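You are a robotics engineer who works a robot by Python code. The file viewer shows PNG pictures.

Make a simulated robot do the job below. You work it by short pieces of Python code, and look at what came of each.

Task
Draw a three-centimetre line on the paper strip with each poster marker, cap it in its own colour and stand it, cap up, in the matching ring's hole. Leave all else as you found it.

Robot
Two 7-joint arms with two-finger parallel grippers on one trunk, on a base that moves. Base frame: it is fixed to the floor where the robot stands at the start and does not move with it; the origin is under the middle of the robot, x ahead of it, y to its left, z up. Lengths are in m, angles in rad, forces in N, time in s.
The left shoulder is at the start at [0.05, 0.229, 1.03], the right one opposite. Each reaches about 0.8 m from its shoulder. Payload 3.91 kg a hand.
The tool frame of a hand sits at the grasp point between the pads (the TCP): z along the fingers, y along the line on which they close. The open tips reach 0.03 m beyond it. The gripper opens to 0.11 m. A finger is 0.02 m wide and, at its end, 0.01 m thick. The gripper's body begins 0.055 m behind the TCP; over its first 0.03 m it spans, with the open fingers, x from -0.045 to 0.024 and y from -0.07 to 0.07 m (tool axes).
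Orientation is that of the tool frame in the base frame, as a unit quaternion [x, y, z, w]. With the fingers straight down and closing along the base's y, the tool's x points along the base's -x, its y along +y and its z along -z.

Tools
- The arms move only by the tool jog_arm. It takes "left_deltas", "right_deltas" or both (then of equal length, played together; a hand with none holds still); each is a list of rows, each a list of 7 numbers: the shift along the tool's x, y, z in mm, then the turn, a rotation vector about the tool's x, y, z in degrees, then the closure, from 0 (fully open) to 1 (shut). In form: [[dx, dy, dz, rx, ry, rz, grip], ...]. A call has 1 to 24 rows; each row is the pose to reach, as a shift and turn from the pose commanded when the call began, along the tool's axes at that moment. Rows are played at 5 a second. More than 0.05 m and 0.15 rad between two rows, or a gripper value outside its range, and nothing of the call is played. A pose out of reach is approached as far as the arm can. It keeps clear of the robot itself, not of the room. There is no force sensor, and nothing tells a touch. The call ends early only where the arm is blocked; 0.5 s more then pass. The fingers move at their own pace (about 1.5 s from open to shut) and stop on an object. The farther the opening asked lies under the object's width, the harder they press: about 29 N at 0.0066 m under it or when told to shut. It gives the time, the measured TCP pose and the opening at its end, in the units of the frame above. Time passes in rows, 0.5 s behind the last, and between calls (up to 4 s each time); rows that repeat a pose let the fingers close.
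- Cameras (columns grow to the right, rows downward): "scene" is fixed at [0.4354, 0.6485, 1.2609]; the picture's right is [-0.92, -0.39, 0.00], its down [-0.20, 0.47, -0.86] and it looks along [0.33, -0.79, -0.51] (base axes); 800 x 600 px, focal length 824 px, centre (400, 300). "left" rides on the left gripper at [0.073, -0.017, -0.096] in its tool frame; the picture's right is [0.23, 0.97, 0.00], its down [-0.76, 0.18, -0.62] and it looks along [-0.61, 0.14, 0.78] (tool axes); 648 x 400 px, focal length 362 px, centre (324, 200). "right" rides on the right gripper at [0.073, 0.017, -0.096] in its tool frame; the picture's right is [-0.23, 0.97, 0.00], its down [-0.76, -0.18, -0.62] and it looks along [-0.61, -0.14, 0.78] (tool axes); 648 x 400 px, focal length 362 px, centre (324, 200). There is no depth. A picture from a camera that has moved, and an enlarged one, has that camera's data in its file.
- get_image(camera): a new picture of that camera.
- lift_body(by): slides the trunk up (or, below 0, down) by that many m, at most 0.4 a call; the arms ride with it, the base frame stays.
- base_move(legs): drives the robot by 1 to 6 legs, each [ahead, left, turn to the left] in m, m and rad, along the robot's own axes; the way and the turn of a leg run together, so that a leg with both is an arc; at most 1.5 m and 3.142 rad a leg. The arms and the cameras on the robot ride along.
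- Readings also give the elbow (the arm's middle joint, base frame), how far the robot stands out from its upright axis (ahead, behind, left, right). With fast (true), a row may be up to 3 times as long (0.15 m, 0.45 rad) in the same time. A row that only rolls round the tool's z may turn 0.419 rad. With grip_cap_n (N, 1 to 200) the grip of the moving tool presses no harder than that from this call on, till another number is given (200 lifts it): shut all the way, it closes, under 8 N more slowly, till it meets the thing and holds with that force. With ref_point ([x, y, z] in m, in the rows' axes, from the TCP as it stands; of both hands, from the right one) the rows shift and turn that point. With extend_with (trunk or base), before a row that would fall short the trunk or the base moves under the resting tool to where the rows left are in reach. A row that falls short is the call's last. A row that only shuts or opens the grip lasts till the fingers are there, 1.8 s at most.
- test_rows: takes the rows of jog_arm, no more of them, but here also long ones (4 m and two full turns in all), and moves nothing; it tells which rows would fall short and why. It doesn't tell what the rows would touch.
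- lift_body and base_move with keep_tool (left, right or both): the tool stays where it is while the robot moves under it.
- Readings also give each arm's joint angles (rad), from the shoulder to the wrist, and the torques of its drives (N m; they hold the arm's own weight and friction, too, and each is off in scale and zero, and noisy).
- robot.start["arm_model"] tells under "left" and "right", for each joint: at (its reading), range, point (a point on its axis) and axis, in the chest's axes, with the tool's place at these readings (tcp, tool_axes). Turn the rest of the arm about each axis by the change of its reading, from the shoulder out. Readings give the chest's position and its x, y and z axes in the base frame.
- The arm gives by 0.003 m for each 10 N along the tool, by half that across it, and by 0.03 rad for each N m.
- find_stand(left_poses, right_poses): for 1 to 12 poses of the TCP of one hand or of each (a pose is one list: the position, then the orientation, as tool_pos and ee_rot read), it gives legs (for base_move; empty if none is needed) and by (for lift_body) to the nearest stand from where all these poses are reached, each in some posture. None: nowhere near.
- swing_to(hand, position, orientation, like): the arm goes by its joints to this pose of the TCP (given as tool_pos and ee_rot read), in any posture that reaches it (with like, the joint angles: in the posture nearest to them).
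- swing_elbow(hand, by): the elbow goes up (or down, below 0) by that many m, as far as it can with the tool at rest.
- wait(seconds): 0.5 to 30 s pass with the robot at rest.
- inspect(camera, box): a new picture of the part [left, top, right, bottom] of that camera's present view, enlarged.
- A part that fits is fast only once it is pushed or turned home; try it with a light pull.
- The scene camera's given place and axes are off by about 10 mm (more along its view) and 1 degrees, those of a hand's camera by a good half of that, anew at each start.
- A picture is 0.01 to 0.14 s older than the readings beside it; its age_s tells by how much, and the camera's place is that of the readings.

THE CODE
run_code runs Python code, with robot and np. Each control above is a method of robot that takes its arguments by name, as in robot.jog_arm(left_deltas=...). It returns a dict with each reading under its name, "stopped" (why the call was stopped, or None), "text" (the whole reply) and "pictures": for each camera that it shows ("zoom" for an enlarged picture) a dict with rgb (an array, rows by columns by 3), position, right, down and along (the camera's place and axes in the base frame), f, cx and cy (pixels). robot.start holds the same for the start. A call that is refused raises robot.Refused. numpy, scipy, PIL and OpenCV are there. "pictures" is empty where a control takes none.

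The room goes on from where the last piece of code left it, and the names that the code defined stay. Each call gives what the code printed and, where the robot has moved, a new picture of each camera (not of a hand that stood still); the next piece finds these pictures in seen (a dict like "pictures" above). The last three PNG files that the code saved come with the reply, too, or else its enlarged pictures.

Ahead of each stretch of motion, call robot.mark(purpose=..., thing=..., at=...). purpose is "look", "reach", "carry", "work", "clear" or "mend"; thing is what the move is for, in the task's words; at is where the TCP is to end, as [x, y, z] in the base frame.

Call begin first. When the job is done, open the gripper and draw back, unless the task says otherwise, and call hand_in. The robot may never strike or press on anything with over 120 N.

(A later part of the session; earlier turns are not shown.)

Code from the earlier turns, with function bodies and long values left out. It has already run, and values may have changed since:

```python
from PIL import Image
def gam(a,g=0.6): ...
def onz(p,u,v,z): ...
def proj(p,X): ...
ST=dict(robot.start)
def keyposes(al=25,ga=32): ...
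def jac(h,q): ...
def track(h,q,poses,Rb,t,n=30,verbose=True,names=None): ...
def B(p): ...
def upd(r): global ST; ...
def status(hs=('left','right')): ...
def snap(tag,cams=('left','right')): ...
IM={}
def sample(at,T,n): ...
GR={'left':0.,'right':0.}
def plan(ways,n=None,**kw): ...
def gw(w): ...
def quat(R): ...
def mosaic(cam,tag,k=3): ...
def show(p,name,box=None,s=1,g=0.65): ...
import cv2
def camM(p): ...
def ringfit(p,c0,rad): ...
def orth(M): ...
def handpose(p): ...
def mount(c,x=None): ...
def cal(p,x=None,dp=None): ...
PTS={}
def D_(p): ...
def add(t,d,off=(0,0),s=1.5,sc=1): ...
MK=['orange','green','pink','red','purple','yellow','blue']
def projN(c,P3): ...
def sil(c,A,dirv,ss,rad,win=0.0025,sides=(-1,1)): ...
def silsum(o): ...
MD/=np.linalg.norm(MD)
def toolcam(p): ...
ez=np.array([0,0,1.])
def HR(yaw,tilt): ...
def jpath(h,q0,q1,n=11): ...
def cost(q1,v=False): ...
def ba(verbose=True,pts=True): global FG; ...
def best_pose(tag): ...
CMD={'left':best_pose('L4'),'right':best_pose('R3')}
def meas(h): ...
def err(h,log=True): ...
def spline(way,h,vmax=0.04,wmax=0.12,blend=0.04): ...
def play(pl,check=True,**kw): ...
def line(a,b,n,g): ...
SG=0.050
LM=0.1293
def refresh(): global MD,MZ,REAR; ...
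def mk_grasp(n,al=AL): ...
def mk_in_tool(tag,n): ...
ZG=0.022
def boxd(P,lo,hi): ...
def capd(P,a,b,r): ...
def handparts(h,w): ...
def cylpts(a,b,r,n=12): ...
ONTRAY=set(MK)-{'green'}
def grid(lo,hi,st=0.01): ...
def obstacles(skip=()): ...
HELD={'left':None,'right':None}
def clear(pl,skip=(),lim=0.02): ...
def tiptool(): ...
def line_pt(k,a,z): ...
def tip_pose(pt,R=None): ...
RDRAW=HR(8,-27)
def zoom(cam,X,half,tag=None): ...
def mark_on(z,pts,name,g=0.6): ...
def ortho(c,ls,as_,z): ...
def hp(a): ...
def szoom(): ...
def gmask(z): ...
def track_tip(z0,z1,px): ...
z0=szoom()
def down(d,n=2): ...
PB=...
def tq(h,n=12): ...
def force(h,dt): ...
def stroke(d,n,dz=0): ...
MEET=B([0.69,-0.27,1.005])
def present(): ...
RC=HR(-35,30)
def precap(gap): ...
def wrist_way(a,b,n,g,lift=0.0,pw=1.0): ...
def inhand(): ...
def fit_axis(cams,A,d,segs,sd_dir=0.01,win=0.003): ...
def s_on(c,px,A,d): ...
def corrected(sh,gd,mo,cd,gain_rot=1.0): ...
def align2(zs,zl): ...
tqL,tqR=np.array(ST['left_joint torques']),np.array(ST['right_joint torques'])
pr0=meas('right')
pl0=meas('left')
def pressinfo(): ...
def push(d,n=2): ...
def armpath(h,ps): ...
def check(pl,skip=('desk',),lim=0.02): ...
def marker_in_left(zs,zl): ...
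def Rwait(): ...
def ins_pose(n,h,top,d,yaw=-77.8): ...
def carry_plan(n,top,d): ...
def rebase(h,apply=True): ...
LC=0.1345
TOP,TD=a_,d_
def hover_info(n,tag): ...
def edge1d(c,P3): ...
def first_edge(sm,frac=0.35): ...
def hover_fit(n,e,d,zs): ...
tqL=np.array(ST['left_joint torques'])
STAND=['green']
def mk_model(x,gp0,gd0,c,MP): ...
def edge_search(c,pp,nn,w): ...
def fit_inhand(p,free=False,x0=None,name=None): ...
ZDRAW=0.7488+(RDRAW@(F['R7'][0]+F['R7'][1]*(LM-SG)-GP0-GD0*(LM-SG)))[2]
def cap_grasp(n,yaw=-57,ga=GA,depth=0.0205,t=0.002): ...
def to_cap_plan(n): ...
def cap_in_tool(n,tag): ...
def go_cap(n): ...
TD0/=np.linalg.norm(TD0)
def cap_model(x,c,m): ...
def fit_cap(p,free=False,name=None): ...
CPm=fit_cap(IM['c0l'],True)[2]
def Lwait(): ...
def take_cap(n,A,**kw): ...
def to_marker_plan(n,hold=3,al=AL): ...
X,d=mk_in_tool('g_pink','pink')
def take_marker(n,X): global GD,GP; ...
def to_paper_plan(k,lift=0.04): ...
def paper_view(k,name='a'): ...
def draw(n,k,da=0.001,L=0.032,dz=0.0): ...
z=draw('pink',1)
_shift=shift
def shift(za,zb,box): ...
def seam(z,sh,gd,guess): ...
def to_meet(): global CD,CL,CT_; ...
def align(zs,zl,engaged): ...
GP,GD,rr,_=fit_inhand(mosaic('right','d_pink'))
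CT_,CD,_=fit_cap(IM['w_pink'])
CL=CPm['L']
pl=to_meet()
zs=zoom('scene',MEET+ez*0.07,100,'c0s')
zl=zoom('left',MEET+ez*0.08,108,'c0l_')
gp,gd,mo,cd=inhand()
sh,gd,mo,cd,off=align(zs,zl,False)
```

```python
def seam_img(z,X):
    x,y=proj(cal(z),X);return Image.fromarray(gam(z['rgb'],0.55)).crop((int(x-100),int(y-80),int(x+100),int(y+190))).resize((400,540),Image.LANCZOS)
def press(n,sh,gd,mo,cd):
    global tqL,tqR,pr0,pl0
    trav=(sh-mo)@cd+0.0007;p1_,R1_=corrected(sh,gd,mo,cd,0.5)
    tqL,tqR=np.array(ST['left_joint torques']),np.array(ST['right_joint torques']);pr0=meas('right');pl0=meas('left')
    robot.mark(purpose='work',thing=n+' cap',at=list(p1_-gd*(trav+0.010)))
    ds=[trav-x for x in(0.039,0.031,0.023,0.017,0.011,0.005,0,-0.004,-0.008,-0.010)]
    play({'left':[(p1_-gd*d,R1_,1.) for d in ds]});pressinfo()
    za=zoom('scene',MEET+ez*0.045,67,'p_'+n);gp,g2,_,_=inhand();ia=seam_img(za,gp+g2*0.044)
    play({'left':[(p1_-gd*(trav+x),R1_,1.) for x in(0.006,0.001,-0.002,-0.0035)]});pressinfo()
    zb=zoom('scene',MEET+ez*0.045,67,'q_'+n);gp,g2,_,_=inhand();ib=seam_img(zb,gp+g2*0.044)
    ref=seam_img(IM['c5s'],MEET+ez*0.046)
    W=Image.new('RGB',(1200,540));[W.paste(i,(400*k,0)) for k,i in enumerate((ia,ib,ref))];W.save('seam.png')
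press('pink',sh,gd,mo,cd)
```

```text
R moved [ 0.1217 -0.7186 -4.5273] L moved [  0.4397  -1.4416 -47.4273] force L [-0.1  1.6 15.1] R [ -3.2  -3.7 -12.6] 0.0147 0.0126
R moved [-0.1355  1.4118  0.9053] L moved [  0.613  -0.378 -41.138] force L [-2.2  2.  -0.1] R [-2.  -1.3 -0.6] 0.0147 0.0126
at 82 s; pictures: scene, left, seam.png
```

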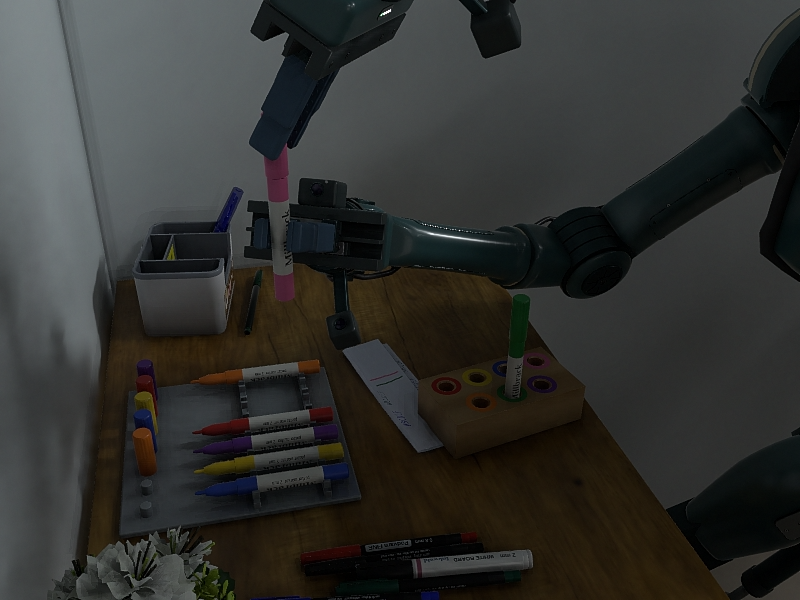

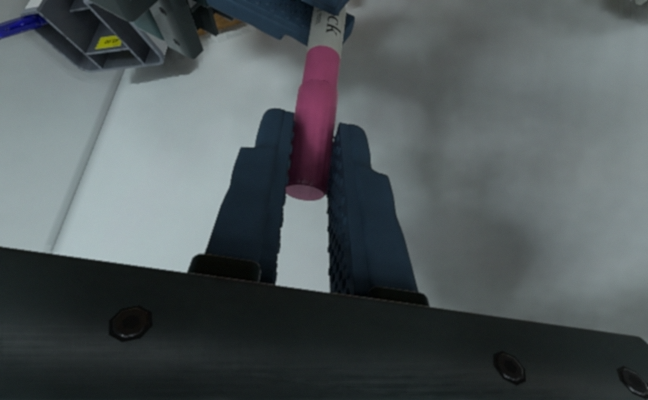

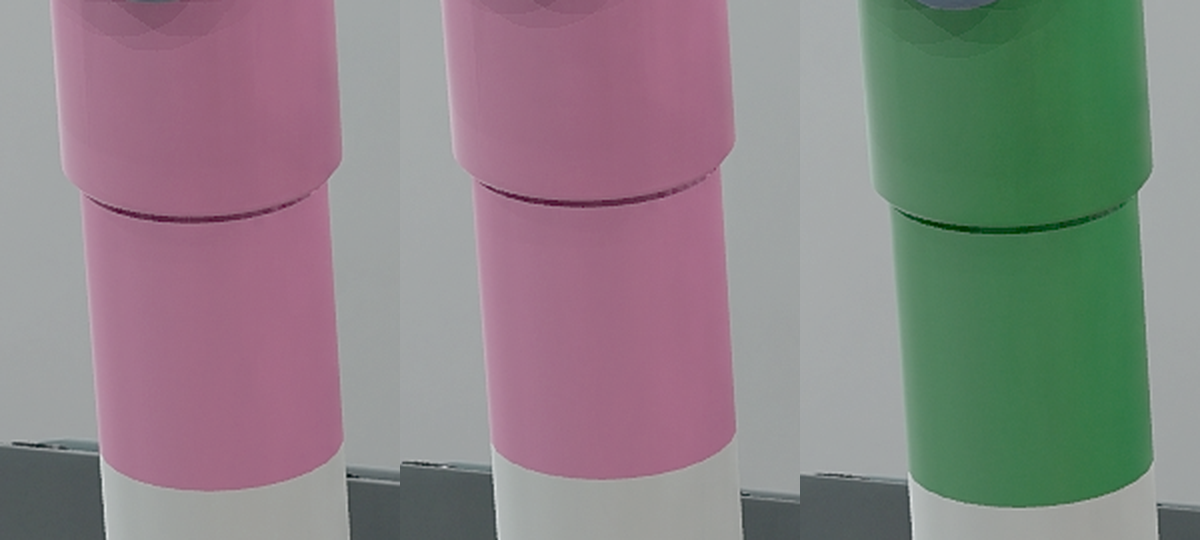

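```python
BIAS=ins_pose('green',0,TOP,TD)[1].T@B([-0.0003,0.0015,-0.0010])
def carry(n,yaw=-77.8):
    global TOP,TD
    zs=zoom('scene',MEET+ez*0.015,150);zl=zoom('left',MEET+ez*0.055,108)
    pl_,Rl=meas('left');top=pl_+Rl@(CT_+[0.0012,0,0.0002]);d=Rl@CD
    A,d=fit_axis([cal(zs),cal(zl)],top,d,[[(0.046,0.056,0.0071),(0.060,0.07,0.0071),(0.105,0.132,0.0071),(0.03,0.04,0.0077)],[(0.046,0.057,0.0071),(0.031,0.04,0.0077)]],sd_dir=0.01)
    TOP,TD=Rl.T@(A-pl_)+BIAS,Rl.T@d;print('top',TOP*1000,TD)
    assert abs(TOP[1])<0.002 and np.linalg.norm(TD-TD0)<0.03
    HELD['right']=None;HELD['left']=(TOP+TD*0.006,TOP+TD*(LC-0.007),0.0075);GR['right']=gw(0.024)
    pl=carry_plan(n,TOP,TD);o,m=check(pl,lim=0.02)
    assert all(v[0]>0.004 or (k[2]=='other' and v[1]<=1) for k,v in o.items()) and all(v[0]>0.02 for v in m.values())
    pl={'left':[(*CMD['left'],1.)]+pl['left'],'right':[(*CMD['right'],gw(0.024))]+pl['right']}
    robot.mark(purpose='carry',thing=n+' poster marker',at=list(pl['left'][-1][0]))
    play(pl);err('left');err('right')
def carry_plan(n,top,d):
    pr,Rr=CMD['right'];pl_,Rl=CMD['left'];g=gw(0.024)
    back=(pr+B([-0.012,-0.026,0]),Rr)
    wayR=[(*back,g,2)]+wrist_way(back,Rwait(),6,g,0.03,0.7);wayR[-1]=(*Rwait(),gw(0.017));wayR[-2]=(*wayR[-2][:2],gw(0.017))
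    hi=ins_pose(n,0.135,top,d);hv=ins_pose(n,0.005,top,d)
    wayL=[(pl_+B([0.004,0.01,0.003]),Rl,1.,8),(pl_+B([-0.09,0.03,0]),HR(-55,30),1.),(*hi,1.),(*hv,1.,1.5)]
    return plan({'right':wayR,'left':wayL})
def ring_now(n,zs):
    """the block may have crept: ring centre from the scene picture, by a free neighbour ring"""
    c=cal(zs);sh_=[]
    for m in MK:
        x,y=proj(c,PTS['ring_'+m])
        if m!=n and m not in STAND and 110<x<690 and 70<y<530:
            c2,rad,e=ringfit(c,(x,y),0.0152)
            if e<0.00015 and abs(rad-0.0151)<0.0005: sh_.append(onz(c,*c2,PTS['ring_'+m][2])-PTS['ring_'+m])
    d=np.median(sh_,0) if sh_ else np.zeros(3);print('block shift',D_(d)*1000,len(sh_));return d
carry('pink');status(('left',))
e,d,zs=hover_info('pink','h0s');e2=hover_fit('pink',e,d,zs);bs=ring_now('pink',zs);mark_on(zs,[e2,PTS['ring_pink']],'a')
```

```text
fit n 84 x [ 0.2  0.2 -3.7  4. ] dr -0.06 res 0.15
top [-7.1625 -0.3156 11.4483] [0.5012 0.0057 0.8653]
rows 19 close: [('r-fing/other', 2, 0), ('l-held/other', -5, 0), ('l-held/block', 5, 18)]
left margin 0.25 end elbow [ 0.49 -0.01  1.23]; right margin 0.33 end elbow [ 0.36 -0.61  1.1 ]; arms: []
left meas-cmd (tool; mm, mrad) [ 1.6 -1.7  0.2 -1.7  3.1  1.5]
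right meas-cmd (tool; mm, mrad) [ 1.8  2.3 -0.4  1.7 -1.8  3.2]
left tcp [ 0.4303 -0.3663  0.9344] w 0.0147 elbow [ 0.482 -0.015  1.23 ] q [ 2.36  0.39 -2.03  2.26  1.69 -0.67  0.84] sw 129
t 87.3 chest [ 0.1223 -0.2346  1.0296] [0.2388, -0.1215, 0.264] [0.677, 0.295, 0.397, 0.34]
rear - ring [-1.7311  1.38    3.9856] dir [ 0.0015  0.0035 -1.    ]
lateral 1.06 mm slope 6.2 mrad, end lower by -0.10 mm; fix [ 0.6697 -0.9308 -0.2319] => rear - ring [-1.0614  0.4492  3.7537]
block shift [0. 0. 0.] 0
at 87 s; pictures: scene, right, left, a.png
```

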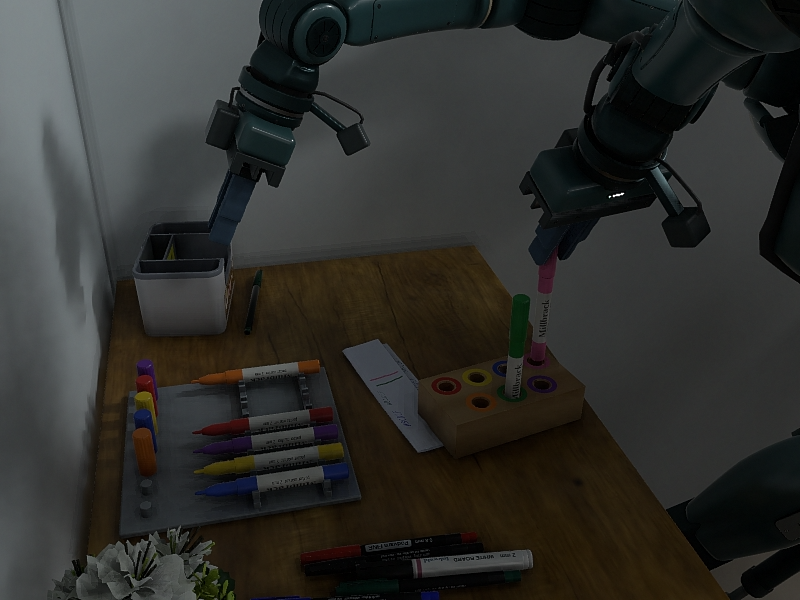

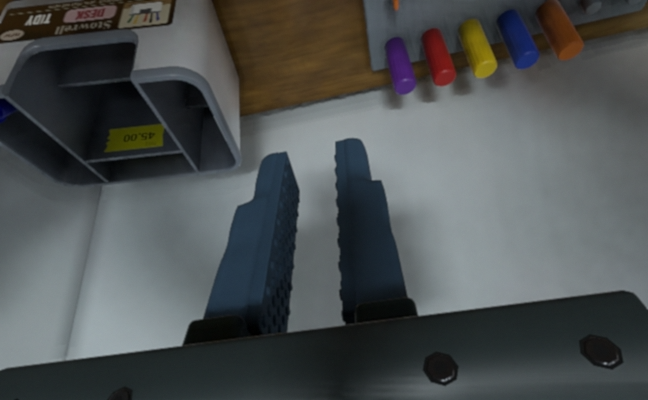

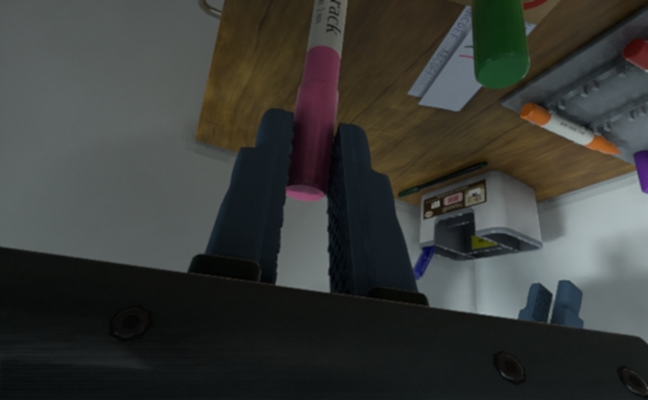

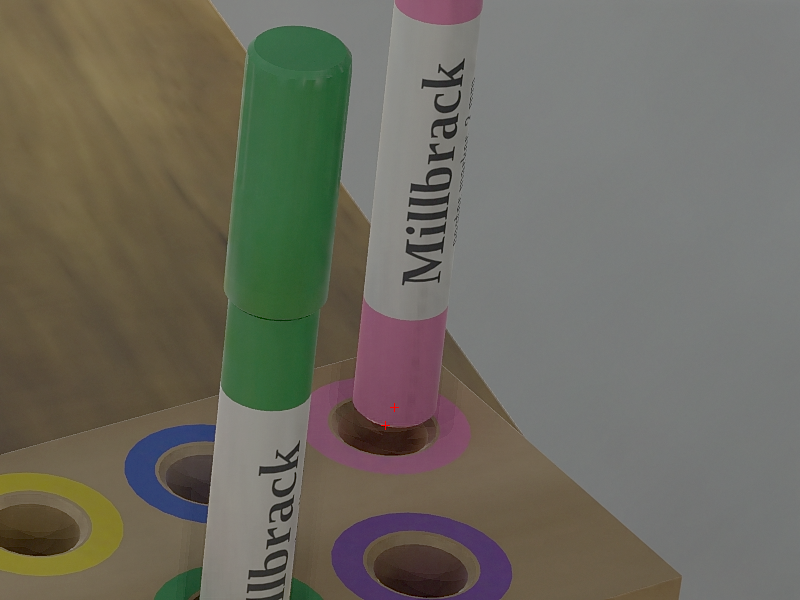

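```python
def block_shift():
    z=dict(robot.inspect(camera='scene',box=[418.,325.,572.,440.])['pictures']['zoom']);z['cam']='scene';c=cal(z);sh_=[]
    for m in MK:
        if m in STAND: continue
        c2,rad,e=ringfit(c,proj(c,PTS['ring_'+m]),0.0152)
        if e<0.0002 and abs(rad-0.0151)<0.0004: sh_.append(onz(c,*c2,PTS['ring_'+m][2])-PTS['ring_'+m])
    d=np.median(sh_,0) if sh_ else np.zeros(3);print('block shift',(D_(d)*1000).round(2),len(sh_));return d
def insert(n,e2,bs):
    pc,Rc=CMD['left'];off=PTS['ring_'+n]+bs-e2;h0=-off[2];off[2]=0;tq=np.array(ST['left_joint torques']);assert np.linalg.norm(off)<0.005
    rows=[(pc+off-ez*dz,Rc,1.) for dz in(0.0005,h0,h0+0.004,h0+0.011,h0+0.019,h0+0.027,h0+0.032,h0+0.034)]
    o=clear({'left':rows},('desk','block'),0.012);assert all(v[0]>0.001 for v in o.values())
    robot.mark(purpose='carry',thing=n+' poster marker',at=list(rows[-1][0]))
    play({'left':rows});pl_,Rl=meas('left');e=D_(pl_+Rl@(TOP+TD*LC)-PTS['ring_'+n]);print('rear - ring',e*1000,'force',force('left',np.array(ST['left_joint torques'])-tq).round(1))
    assert e[2]<-0.030
    robot.mark(purpose='clear',thing=n+' poster marker',at=list(CMD['left'][0]+ez*0.04))
    play({'left':[(*CMD['left'],gw(0.021))]});STAND.append(n);HELD['left']=None
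    z=dict(robot.inspect(camera='scene',box=[390.,265.,630.,445.])['pictures']['zoom']);z['cam']='scene';show(z,'blk');return z
bs=block_shift();z=insert('pink',e2,bs)
pl=to_cap_plan('orange');o,m=check(pl)
```

```text
block shift [ 0.25 -0.03  0.  ] 1
rows 8 close: []
rear - ring [  1.7612   0.7167 -32.6537] force [ 1.3 -0.8  3.1]
rows 16 close: [('l-fing/st_pink', 0, 1), ('l-fing/cap_orange', 16, 15)]
left margin 0.24 end elbow [ 0.55 -0.01  1.08]; right margin 0.59 end elbow [ 0.36 -0.61  1.1 ]; arms: []
at 90 s; pictures: scene, left, blk.png
```

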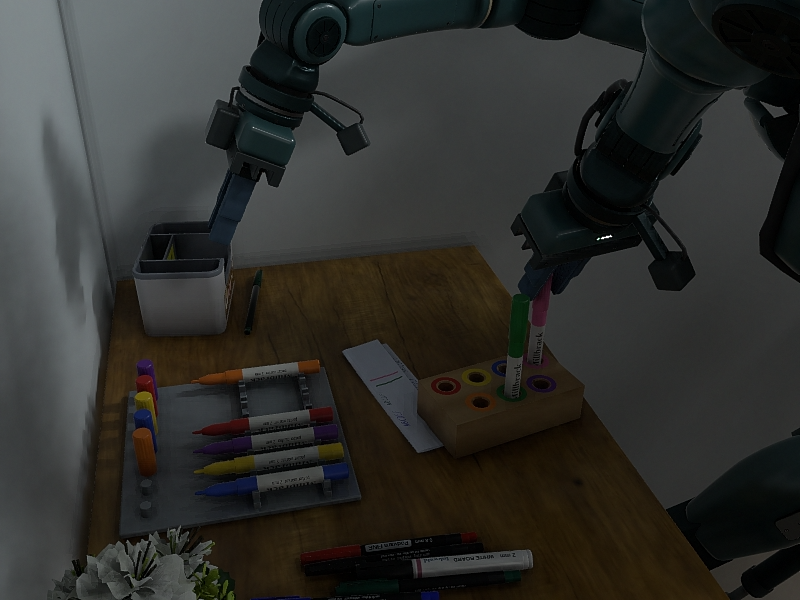

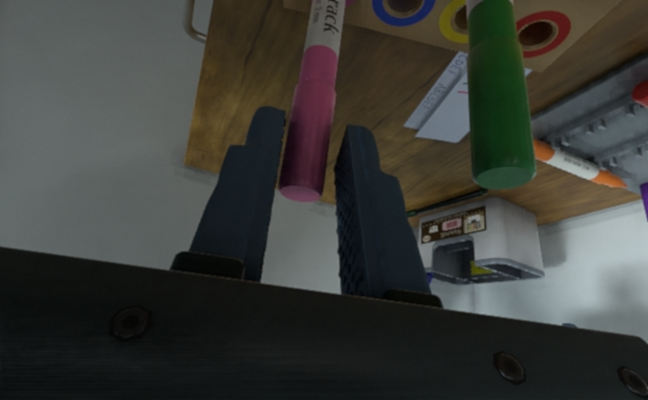

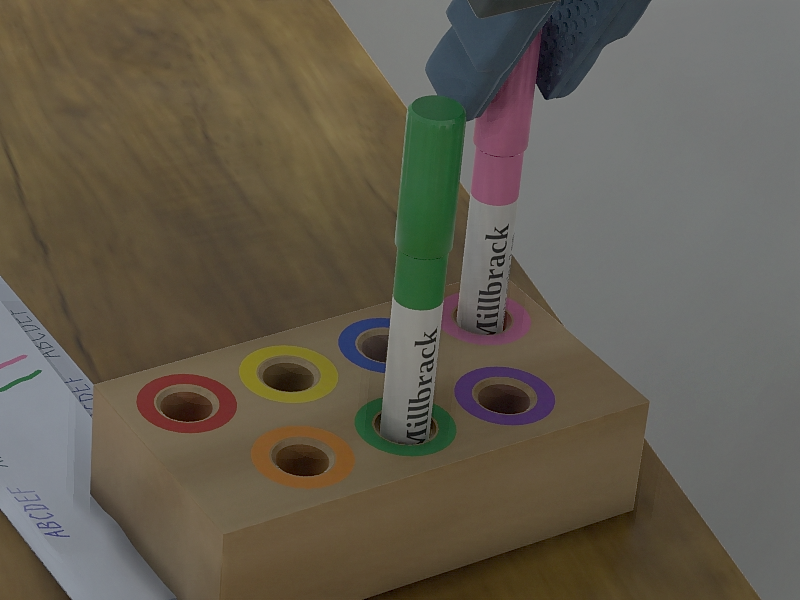

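```python
def to_cap_plan(n,dy=0.0,**kw):
    pc,Rc=CMD['left'];pg,Rg=cap_grasp(n,**kw);g0=GR['left'];g=gw(0.028);pc=pc+Rc[:,1]*dy
    mid=pc*0.6+pg*0.4;mid[2]=pc[2]+0.055
    return plan({'left':[(pc+ez*0.004,Rc,g0,4),(pc+ez*0.05,Rc,g0,2),(mid,HR(-68,30),g),(pg-Rg[:,2]*0.07+ez*0.02,Rg,g),(pg-Rg[:,2]*0.035,Rg,g,2)]})
def go_cap(n,dy=0.0,**kw):
    pl=to_cap_plan(n,dy,**kw);o,m=check(pl)
    assert all(v[0]>0.008 or (k[2]=='st_'+STAND[-1] and v[1]<=3) or (k[2][:3]=='st_' and v[0]>0.002 and v[1]<=3) for k,v in o.items()) and all(v[0]>0.02 for v in m.values())
    robot.mark(purpose='reach',thing=n+' cap',at=list(cap_grasp(n,**kw)[0]));play(pl);err('left')
    return cap_in_tool(n,'cap_'+n)
GR['left']=gw(0.026)
A,d=go_cap('orange',-0.0015);assert abs(A[1])<0.003
take_cap('orange',A)
pl=to_marker_plan('orange',2);o,m=check(pl,lim=0.025)
show(mosaic('left','t_orange'),'a',box=(500,100,1300,700))
```

```text
rows 17 close: [('l-fing/st_green', 18, 0), ('l-fing/st_pink', 5, 0), ('l-fing/cap_orange', 16, 16)]
left margin 0.23 end elbow [ 0.55 -0.01  1.08]; right margin 0.59 end elbow [ 0.36 -0.61  1.1 ]; arms: []
left meas-cmd (tool; mm, mrad) [ 0.1  0.5  0.2 -2.  -2.1  1.1]
cap top in tool [-8.5 -0.  46.2] lateral -0.61 inl 40 / 52
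left meas-cmd (tool; mm, mrad) [ 0.7 -0.4  0.4 -0.9 -2.7 -0.3]
width 0.0148
rows 16 close: [('l-body/wall', 21, 1), ('l-fing/cap_blue', 4, 0), ('l-held/cap_blue', 10, 0), ('l-fing/mk_purple', 24, 0), ('r-fing/mk_orange', 6, 15)]
left margin 0.43 end elbow [0.45 0.13 1.2 ]; right margin 0.58 end elbow [ 0.37 -0.61  1.06]; arms: []
at 95 s; pictures: scene, left, a.png
```

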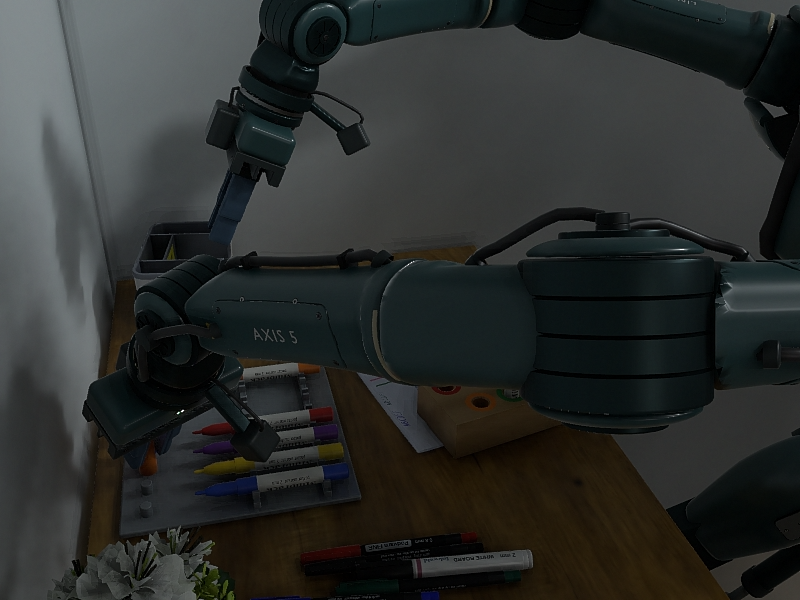

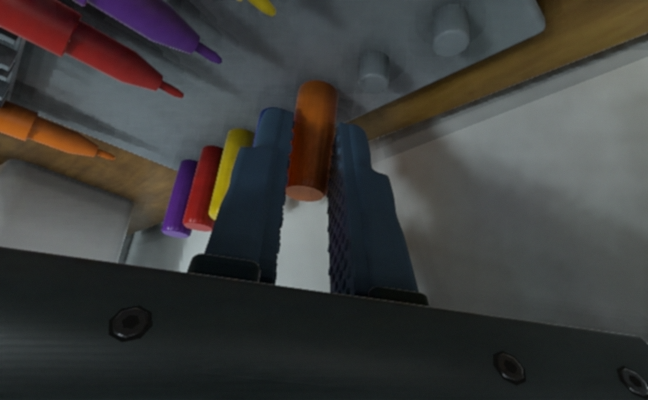

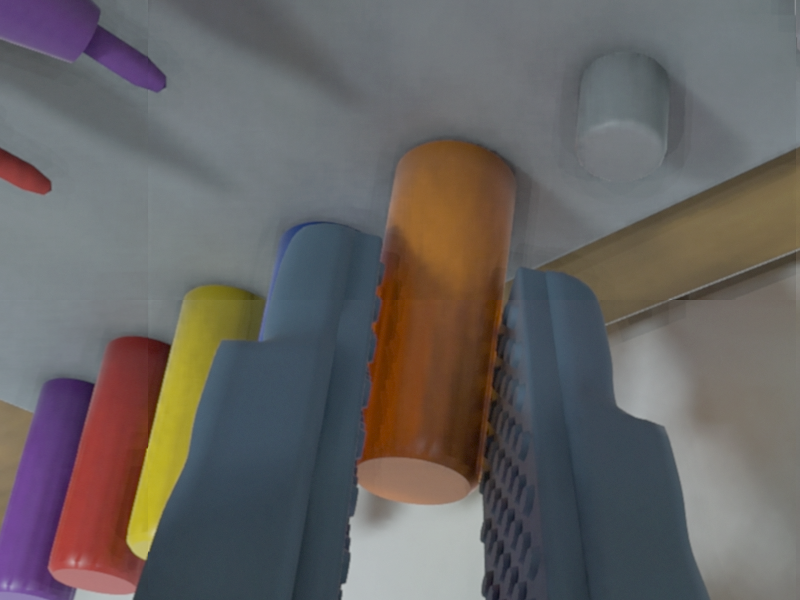

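```python
def fetch(n,k,pl,lift=0.04):
    global GP,GD,CT_,CD
    robot.mark(purpose='reach',thing=n+' poster marker',at=list(mk_grasp(n)[0]))
    play(pl);err('left');err('right')
    mosaic('right','g_'+n);X,d=mk_in_tool('g_'+n,n);assert abs(X[1])<0.003
    CT_,CD,_=fit_cap(mosaic('left','w_'+n))
    take_marker(n,X)
    pl=to_paper_plan(k,lift);o,m=check(pl)
    assert all(v[0]>0.008 or (k_[2][:3]=='mk_' and v[1]<=2) for k_,v in o.items()) and all(v[0]>0.02 for v in m.values())
    robot.mark(purpose='carry',thing=n+' poster marker',at=list(pl['right'][-1][0]))
    play(pl);err('right');status(('right',))
    GP,GD,rr,_=fit_inhand(mosaic('right','hh_'+n));assert rr<0.5
    return paper_view(k)
z=fetch('orange',2,pl)
```

```text
left meas-cmd (tool; mm, mrad) [ 0.5  0.6 -0.3 -0.6  2.8  5.1]
right meas-cmd (tool; mm, mrad) [ 0.1  1.6  0.1  1.  -3.5  2.2]
lateral -0.33 mm, slope 1.4 mrad, dia 14.22, res 0.01
grip point in tool [ 8.8822 -1.9001 40.9165] dir [-0.9048  0.0039  0.4258]
cap in hand [-1.73 -0.06  0.26 -7.33  6.15] inl 51 / 56
right meas-cmd (tool; mm, mrad) [ 0.1 -0.7  0.3  0.7 -2.7  3.4]
lateral -1.19 mm, slope -2.2 mrad, dia 14.15, res 0.04
grip point in tool [-0.0726  1.3803 21.7796] dir [-0.9052  0.0011  0.4251]
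width 0.0127
in hand [-1.61 -0.21  0.99  0.84  7.05] res px 0.28 inl 58 / 61 tip shift [-1.58  0.35  1.05]
rows 14 close: []
left margin 0.44 end elbow [0.45 0.13 1.2 ]; right margin 0.11 end elbow [ 0.38 -0.57  1.06]; arms: []
right meas-cmd (tool; mm, mrad) [ 0.8  0.1  0.3  2.6  0.9 -5.5]
right tcp [ 0.556  -0.4467  0.8481] w 0.0127 elbow [ 0.38  -0.573  1.06 ] q [ 1.68  0.07 -1.85  1.02  2.   -1.84  0.42] sw 107
t 104.1 chest [ 0.123  -0.2351  1.0324] [0.2388, -0.1215, 0.264] [0.613, 0.295, 0.523, 0.302]
in hand [-1.42 -0.08  0.67  0.54  7.74] res px 0.18 inl 57 / 61 tip shift [-1.4   0.54  0.71]
tip [ 0.5951 -0.4408  0.7645]
p1 (array([ 3.51, -7.24], dtype=float32), 0.99); p2 (array([  3.17, -13.76], dtype=float32), 0.62); text (array([2.17, 0.34], dtype=float32), 0.96); blue (array([ 0.76, -1.05], dtype=float32), 0.99); block (array([ 1.69, -1.17], dtype=float32), 0.79); tray (array([0.02, 0.63], dtype=float32), 0.72);
at 104 s; pictures: scene, right, left, a.png
```

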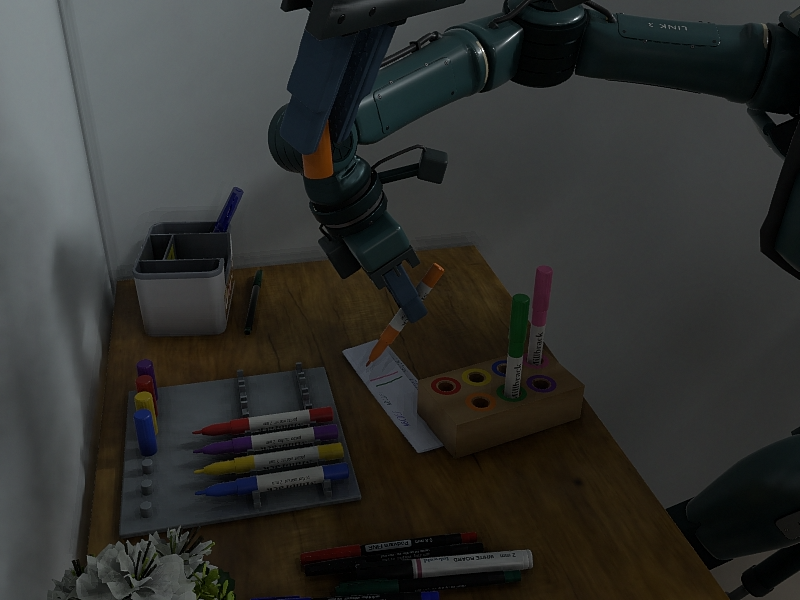

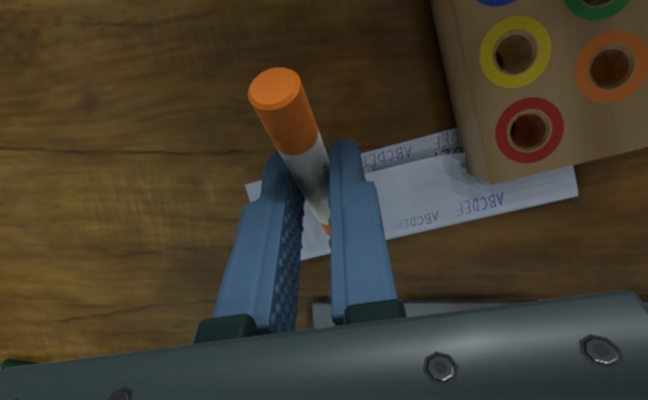

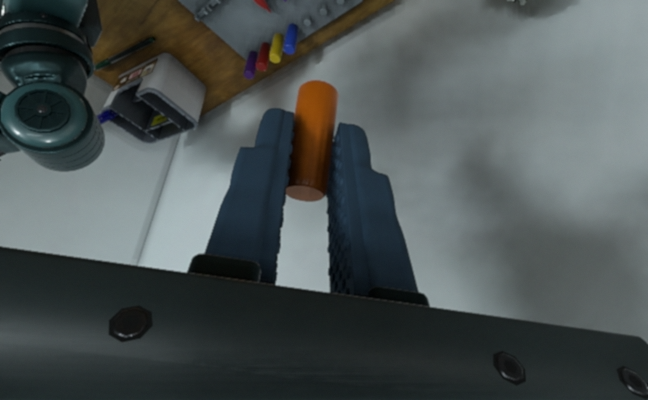

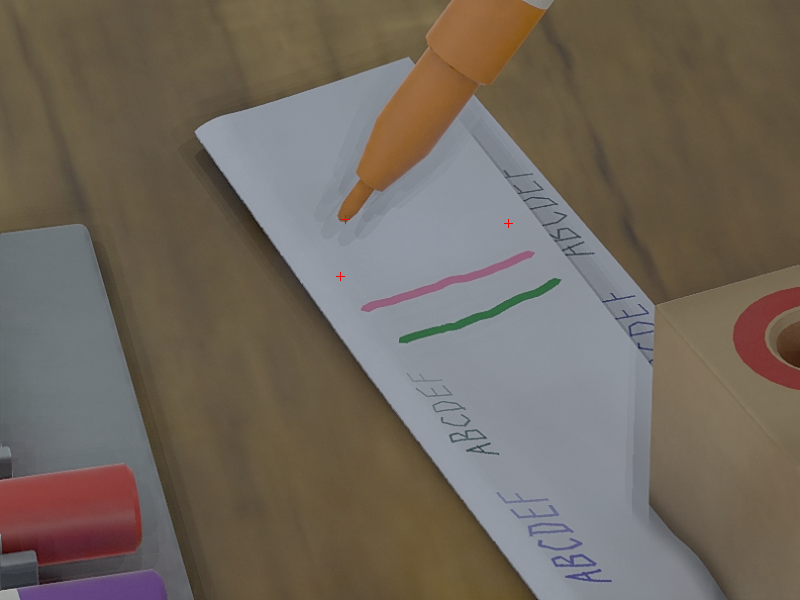

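```python
def line_len(z,zb,k):
    """length of the new ink between two scene pictures"""
    c=cal(z);ls=np.arange(0.072-0.0103*k-0.006,0.072-0.0103*k+0.0065,0.0001);as_=np.arange(0.0005,0.046,0.0001)
    o=ortho(c,ls,as_,0.7535).astype(np.float32);s=(o.max(2)-o.min(2))/(o.sum(2)+1);bg=np.median(o.reshape(-1,3),0)
    dch=np.linalg.norm(o/o.sum(2,keepdims=True)-bg/bg.sum(),axis=2)
    m=(dch>0.07).astype(np.uint8);n,lab,st,ce=cv2.connectedComponentsWithStats(m)
    cand=[i for i in range(1,n) if st[i,3]>60]
    print('ink',[(round(st[i,1]*0.1+0.5,1),round(st[i,3]*0.1,1),round(ce[i,0]*0.1-6,1)) for i in cand],'(start, length, side; mm)')
z=draw('orange',2,0.0008,0.031);show(z,'a');line_len(z,None,2);line_len(z,None,1);line_len(z,None,0)
GP,GD,rr,_=fit_inhand(mosaic('right','d_orange'))
```

```text
rows 17 close: []
right meas-cmd (tool; mm, mrad) [-0.1  0.6  1.3  3.3  0.7 -4.8]
p1 [ 3.41 -7.72]; p2 [  3.48 -13.8 ]; text [2.07 0.34]; blue [ 0.67 -1.06]; block [ 1.57 -1.07]; tray [0.07 0.66]; ink [(np.float64(6.3), np.float64(34.2), np.float64(-0.2))] (start, length, side; mm)
ink [(np.float64(5.1), np.float64(34.3), np.float64(0.7))] (start, length, side; mm)
ink [(np.float64(7.1), np.float64(32.9), np.float64(1.1))] (start, length, side; mm)
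in hand [-1.4  -0.07  0.66  1.01  7.6 ] res px 0.19 inl 55 / 61 tip shift [-1.36  0.53  0.74]
at 108 s; pictures: scene, right, a.png
```

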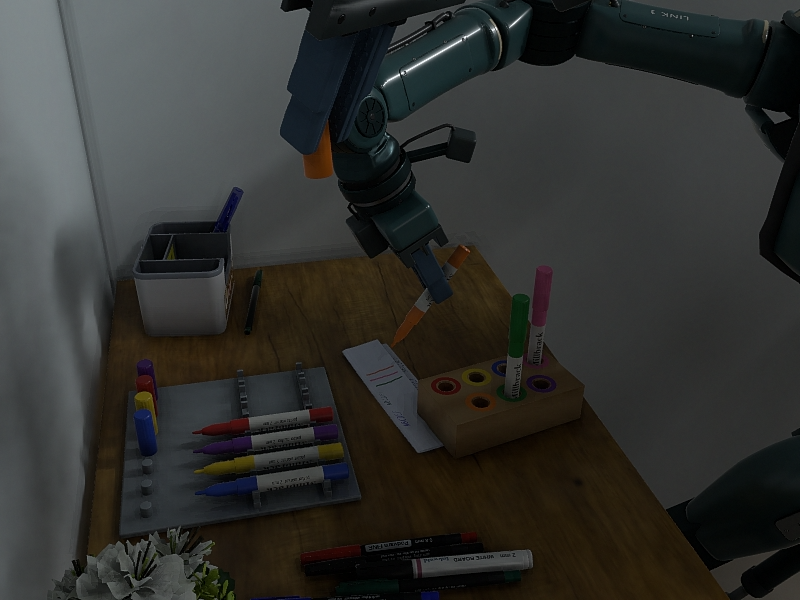

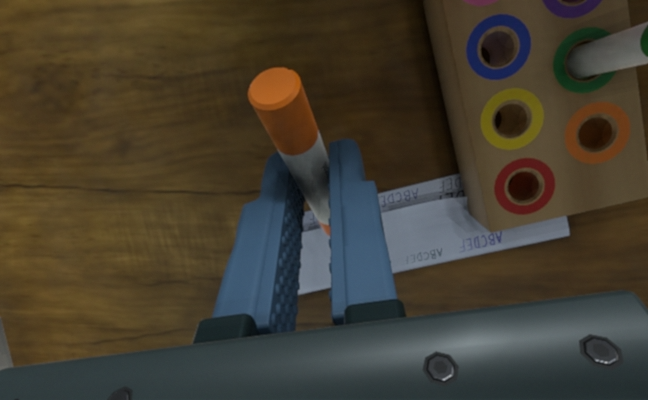

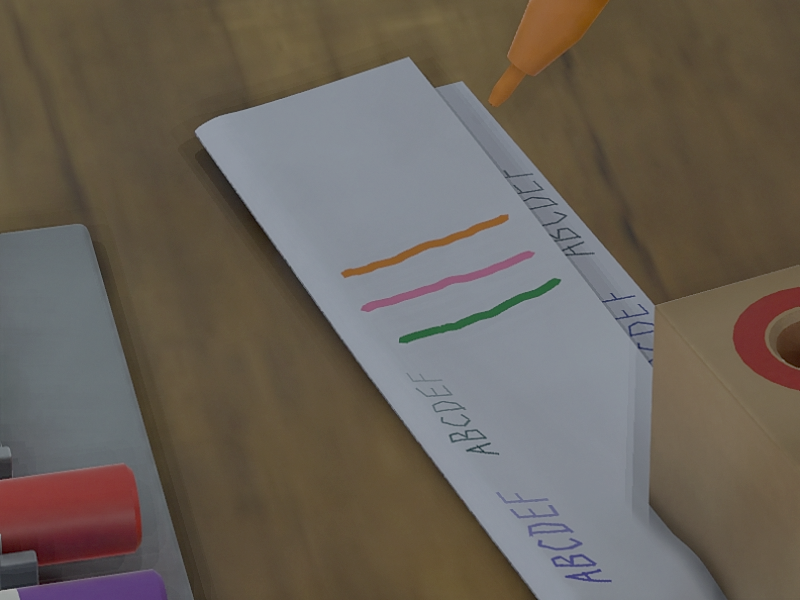

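```python
def cap_it(n):
    pl=to_meet();robot.mark(purpose='carry',thing=n+' poster marker and its cap',at=list(present()[0]))
    play(pl);err('left');err('right');status(('right',))
    zs=zoom('scene',MEET+ez*0.07,100,'m_'+n);zl=zoom('left',MEET+ez*0.08,108,'ml_'+n)
    gp,gd_,mo,cd=inhand();kin=gp+gd_*(LM-SG)-mo;print('kin offset',D_(kin)*1000)
    sh,gd_,mo,cd,off=align(zs,zl,False);mark_on(zs,[sh,mo,sh+gd_*(LM-0.094)],'a')
    assert np.linalg.norm(off)<0.0035 and np.linalg.norm(off[:2]-kin[:2])<0.0025 and np.linalg.norm(gd_+cd)<0.025
    press(n,sh,gd_,mo,cd)
cap_it('orange')
```

```text
rows 23 close: [('r-held/other', 13, 22), ('l-held/other', 12, 22)]
left margin 0.41 end elbow [0.46 0.05 1.24]; right margin 0.21 end elbow [ 0.33 -0.51  0.84]; arms: []
left meas-cmd (tool; mm, mrad) [ 0.  -0.7  0.6  1.8  0.3  3.5]
right meas-cmd (tool; mm, mrad) [ 0.2  0.   0.4 -0.1  2.9 -0.6]
right tcp [ 0.681  -0.288   0.9955] w 0.0127 elbow [ 0.329 -0.516  0.835] q [ 0.83 -0.08 -0.6   1.17  2.26 -0.81 -1.52] sw 23
t 113.1 chest [ 0.1222 -0.2348  1.0305] [0.2388, -0.1216, 0.264] [0.595, 0.295, 0.458, 0.295]
kin offset [ 0.3599  1.5759 -6.5889]
  fit n 70 x [-1.  -0.   3.6 -2.3] dr -0.18 res 0.03
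  fit n 28 x [0.2 1.3 0.9 0.8] dr 0.03 res 0.09
marker dir [0.0037 0.0062 1.    ] cap dir [ 0.0033  0.0043 -1.    ] offset [ 1.15  0.3  -0.01] travel 41.9
R moved [-1.0233  0.8176 -3.6629] L moved [  1.5951   0.4154 -45.9531] force L [-1.1  1.6 14.3] R [ 2.6  0.8 -9.7] 0.0145 0.0127
R moved [-0.1767  1.403   2.6144] L moved [  0.8636   0.6897 -40.4095] force L [-1.7  1.3 -2.3] R [0.3 1.1 1.5] 0.0145 0.0127
at 116 s; pictures: scene, right, left, a.png, seam.png
```

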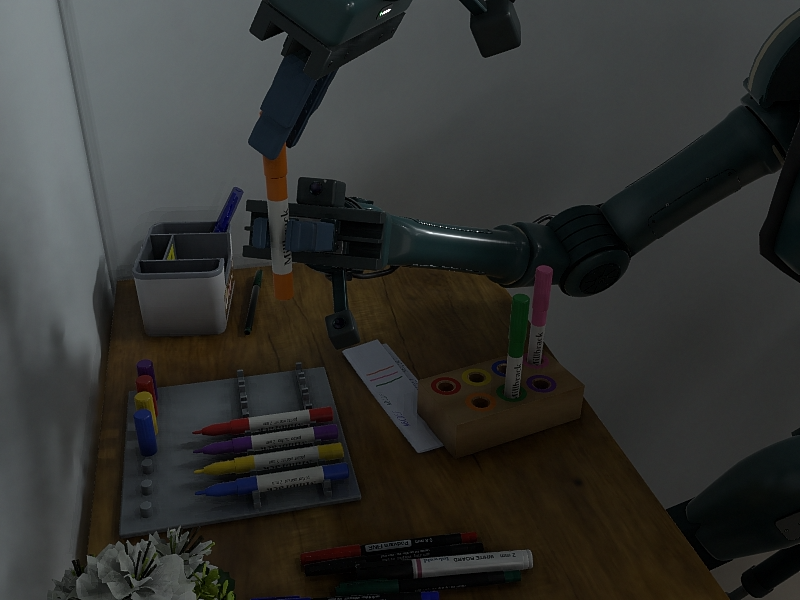

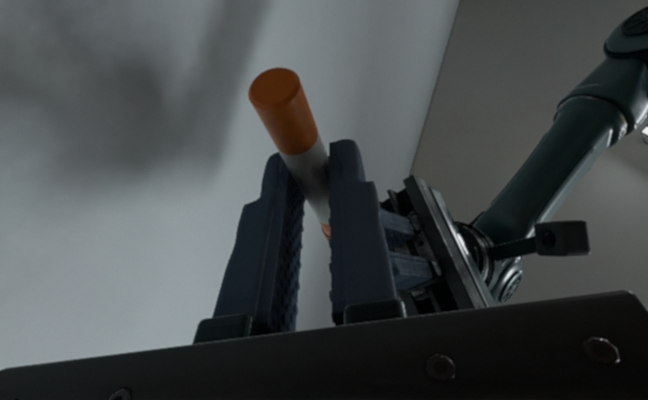

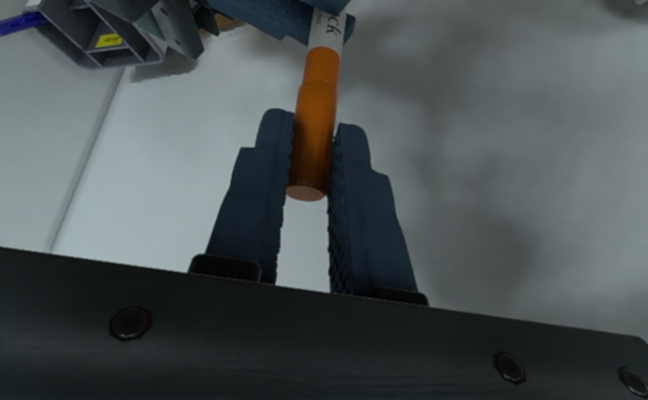

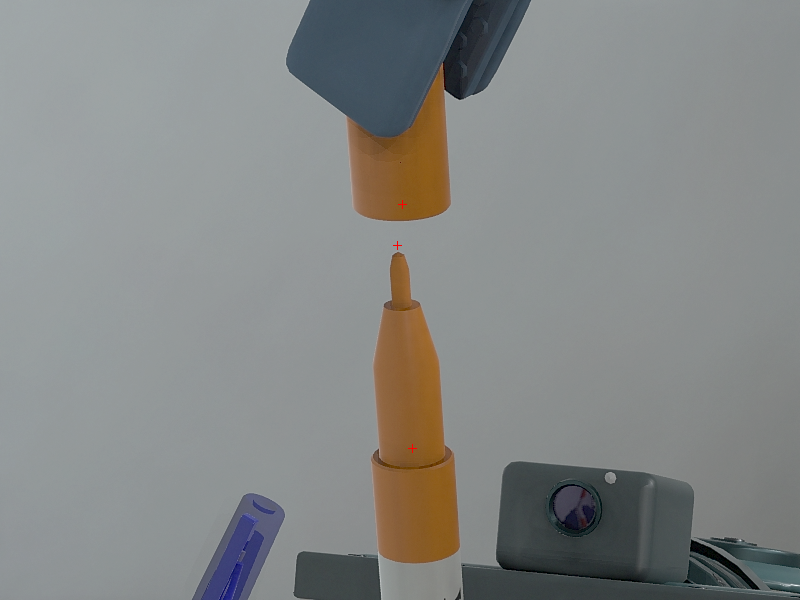

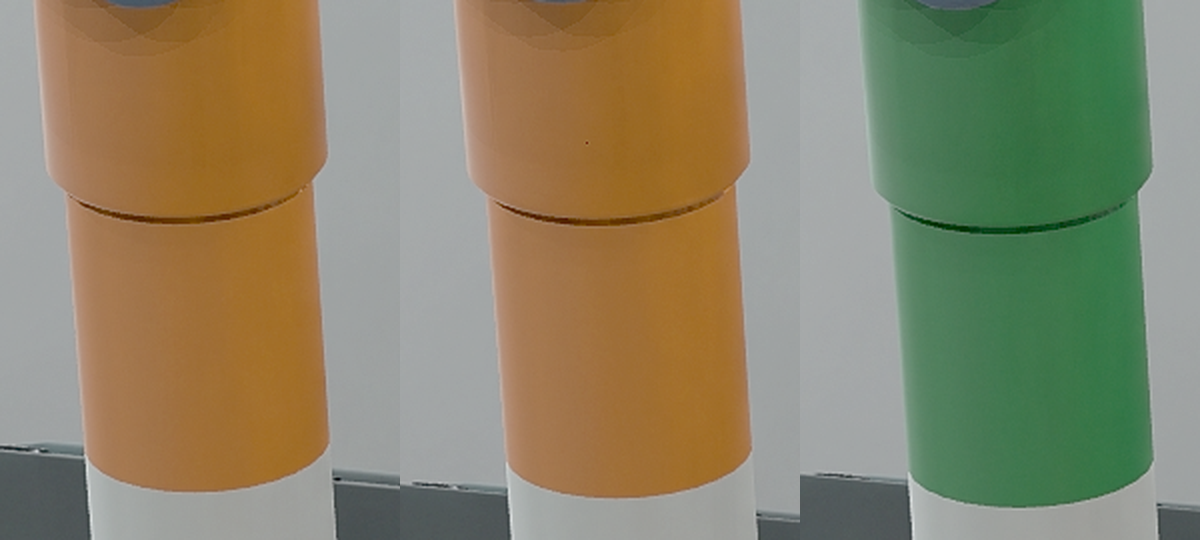

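```python
def block_shift():
    z=dict(robot.inspect(camera='scene',box=[418.,325.,572.,440.])['pictures']['zoom']);z['cam']='scene';c=cal(z);sh_=[];ws=[]
    for m in MK:
        c2,rad,e=ringfit(c,proj(c,PTS['ring_'+m]),0.0152);d=onz(c,*c2,PTS['ring_'+m][2])-PTS['ring_'+m]
        ok=e<0.0003 and abs(rad-0.0152)<0.0006
        if ok: sh_.append(d)
        print(m[:3],(D_(d)[:2]*1000).round(1),round(rad*1e3,1),round(e*1e3,2),'*' if ok else '',end='; ')
    d=np.median(sh_,0) if sh_ else np.zeros(3);print('\nblock shift',(D_(d)*1000).round(2),len(sh_));return d
bs=block_shift()
for m in MK: PTS['ring_'+m]=PTS['ring_'+m]+bs
carry('orange');status(('left',))
e,d,zs=hover_info('orange','h0s');e2=hover_fit('orange',e,d,zs);mark_on(zs,[e2,PTS['ring_orange']],'a')
ec=CMD['left'][0]+CMD['left'][1]@(TOP+TD*LC);print('tracking error of the end',D_(e-ec)*1000)
```

```text
ora [ 0.2 -0.2] 14.7 0.03 *; gre [ 0.3 -0.7] 14.6 0.05 ; pin [ 0.8 -1. ] 14.7 0.1 *; red [ 0.6 -0. ] 14.6 0.04 *; pur [ 0.4 -1. ] 14.7 0.04 *; yel [ 0.7 -0.4] 14.6 0.04 ; blu [ 0.9 -0.8] 14.5 0.09 ; 
block shift [ 0.45 -0.55  0.  ] 4
  fit n 84 x [0.1 0.3 4.1 0.4] dr -0.22 res 0.11
top [-7.736  -0.1049 11.8013] [0.4992 0.0021 0.8665]
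rows 19 close: [('r-fing/other', 3, 0), ('l-held/other', -4, 0), ('l-held/st_green', 19, 18), ('l-held/block', 5, 18), ('l-fing/st_green', 14, 18)]
left margin 0.30 end elbow [0.5  0.07 1.19]; right margin 0.33 end elbow [ 0.36 -0.61  1.1 ]; arms: []
left meas-cmd (tool; mm, mrad) [ 0.  -0.9  0.2 -3.4  0.2 -0.9]
right meas-cmd (tool; mm, mrad) [ 0.7  0.5 -1.  -2.5 -6.3 -2. ]
left tcp [ 0.5062 -0.314   0.9352] w 0.0145 elbow [0.491 0.064 1.193] q [ 2.29  0.67 -2.1   2.22  1.78 -0.75  0.44] sw 119
t 121.1 chest [ 0.1234 -0.2336  1.031 ] [0.2388, -0.1216, 0.264] [0.677, 0.295, 0.479, 0.341]
rear - ring [-0.5427 -0.1641  4.8092] dir [ 0.0024  0.0007 -1.    ]
lateral 0.30 mm slope 3.5 mrad, end lower by 0.70 mm; fix [ 0.3055  0.0473 -0.5007] => rear - ring [-0.2372 -0.1168  4.3085]
tracking error of the end [-0.5427 -0.1641 -0.1908]
at 121 s; pictures: scene, right, left, a.png
```

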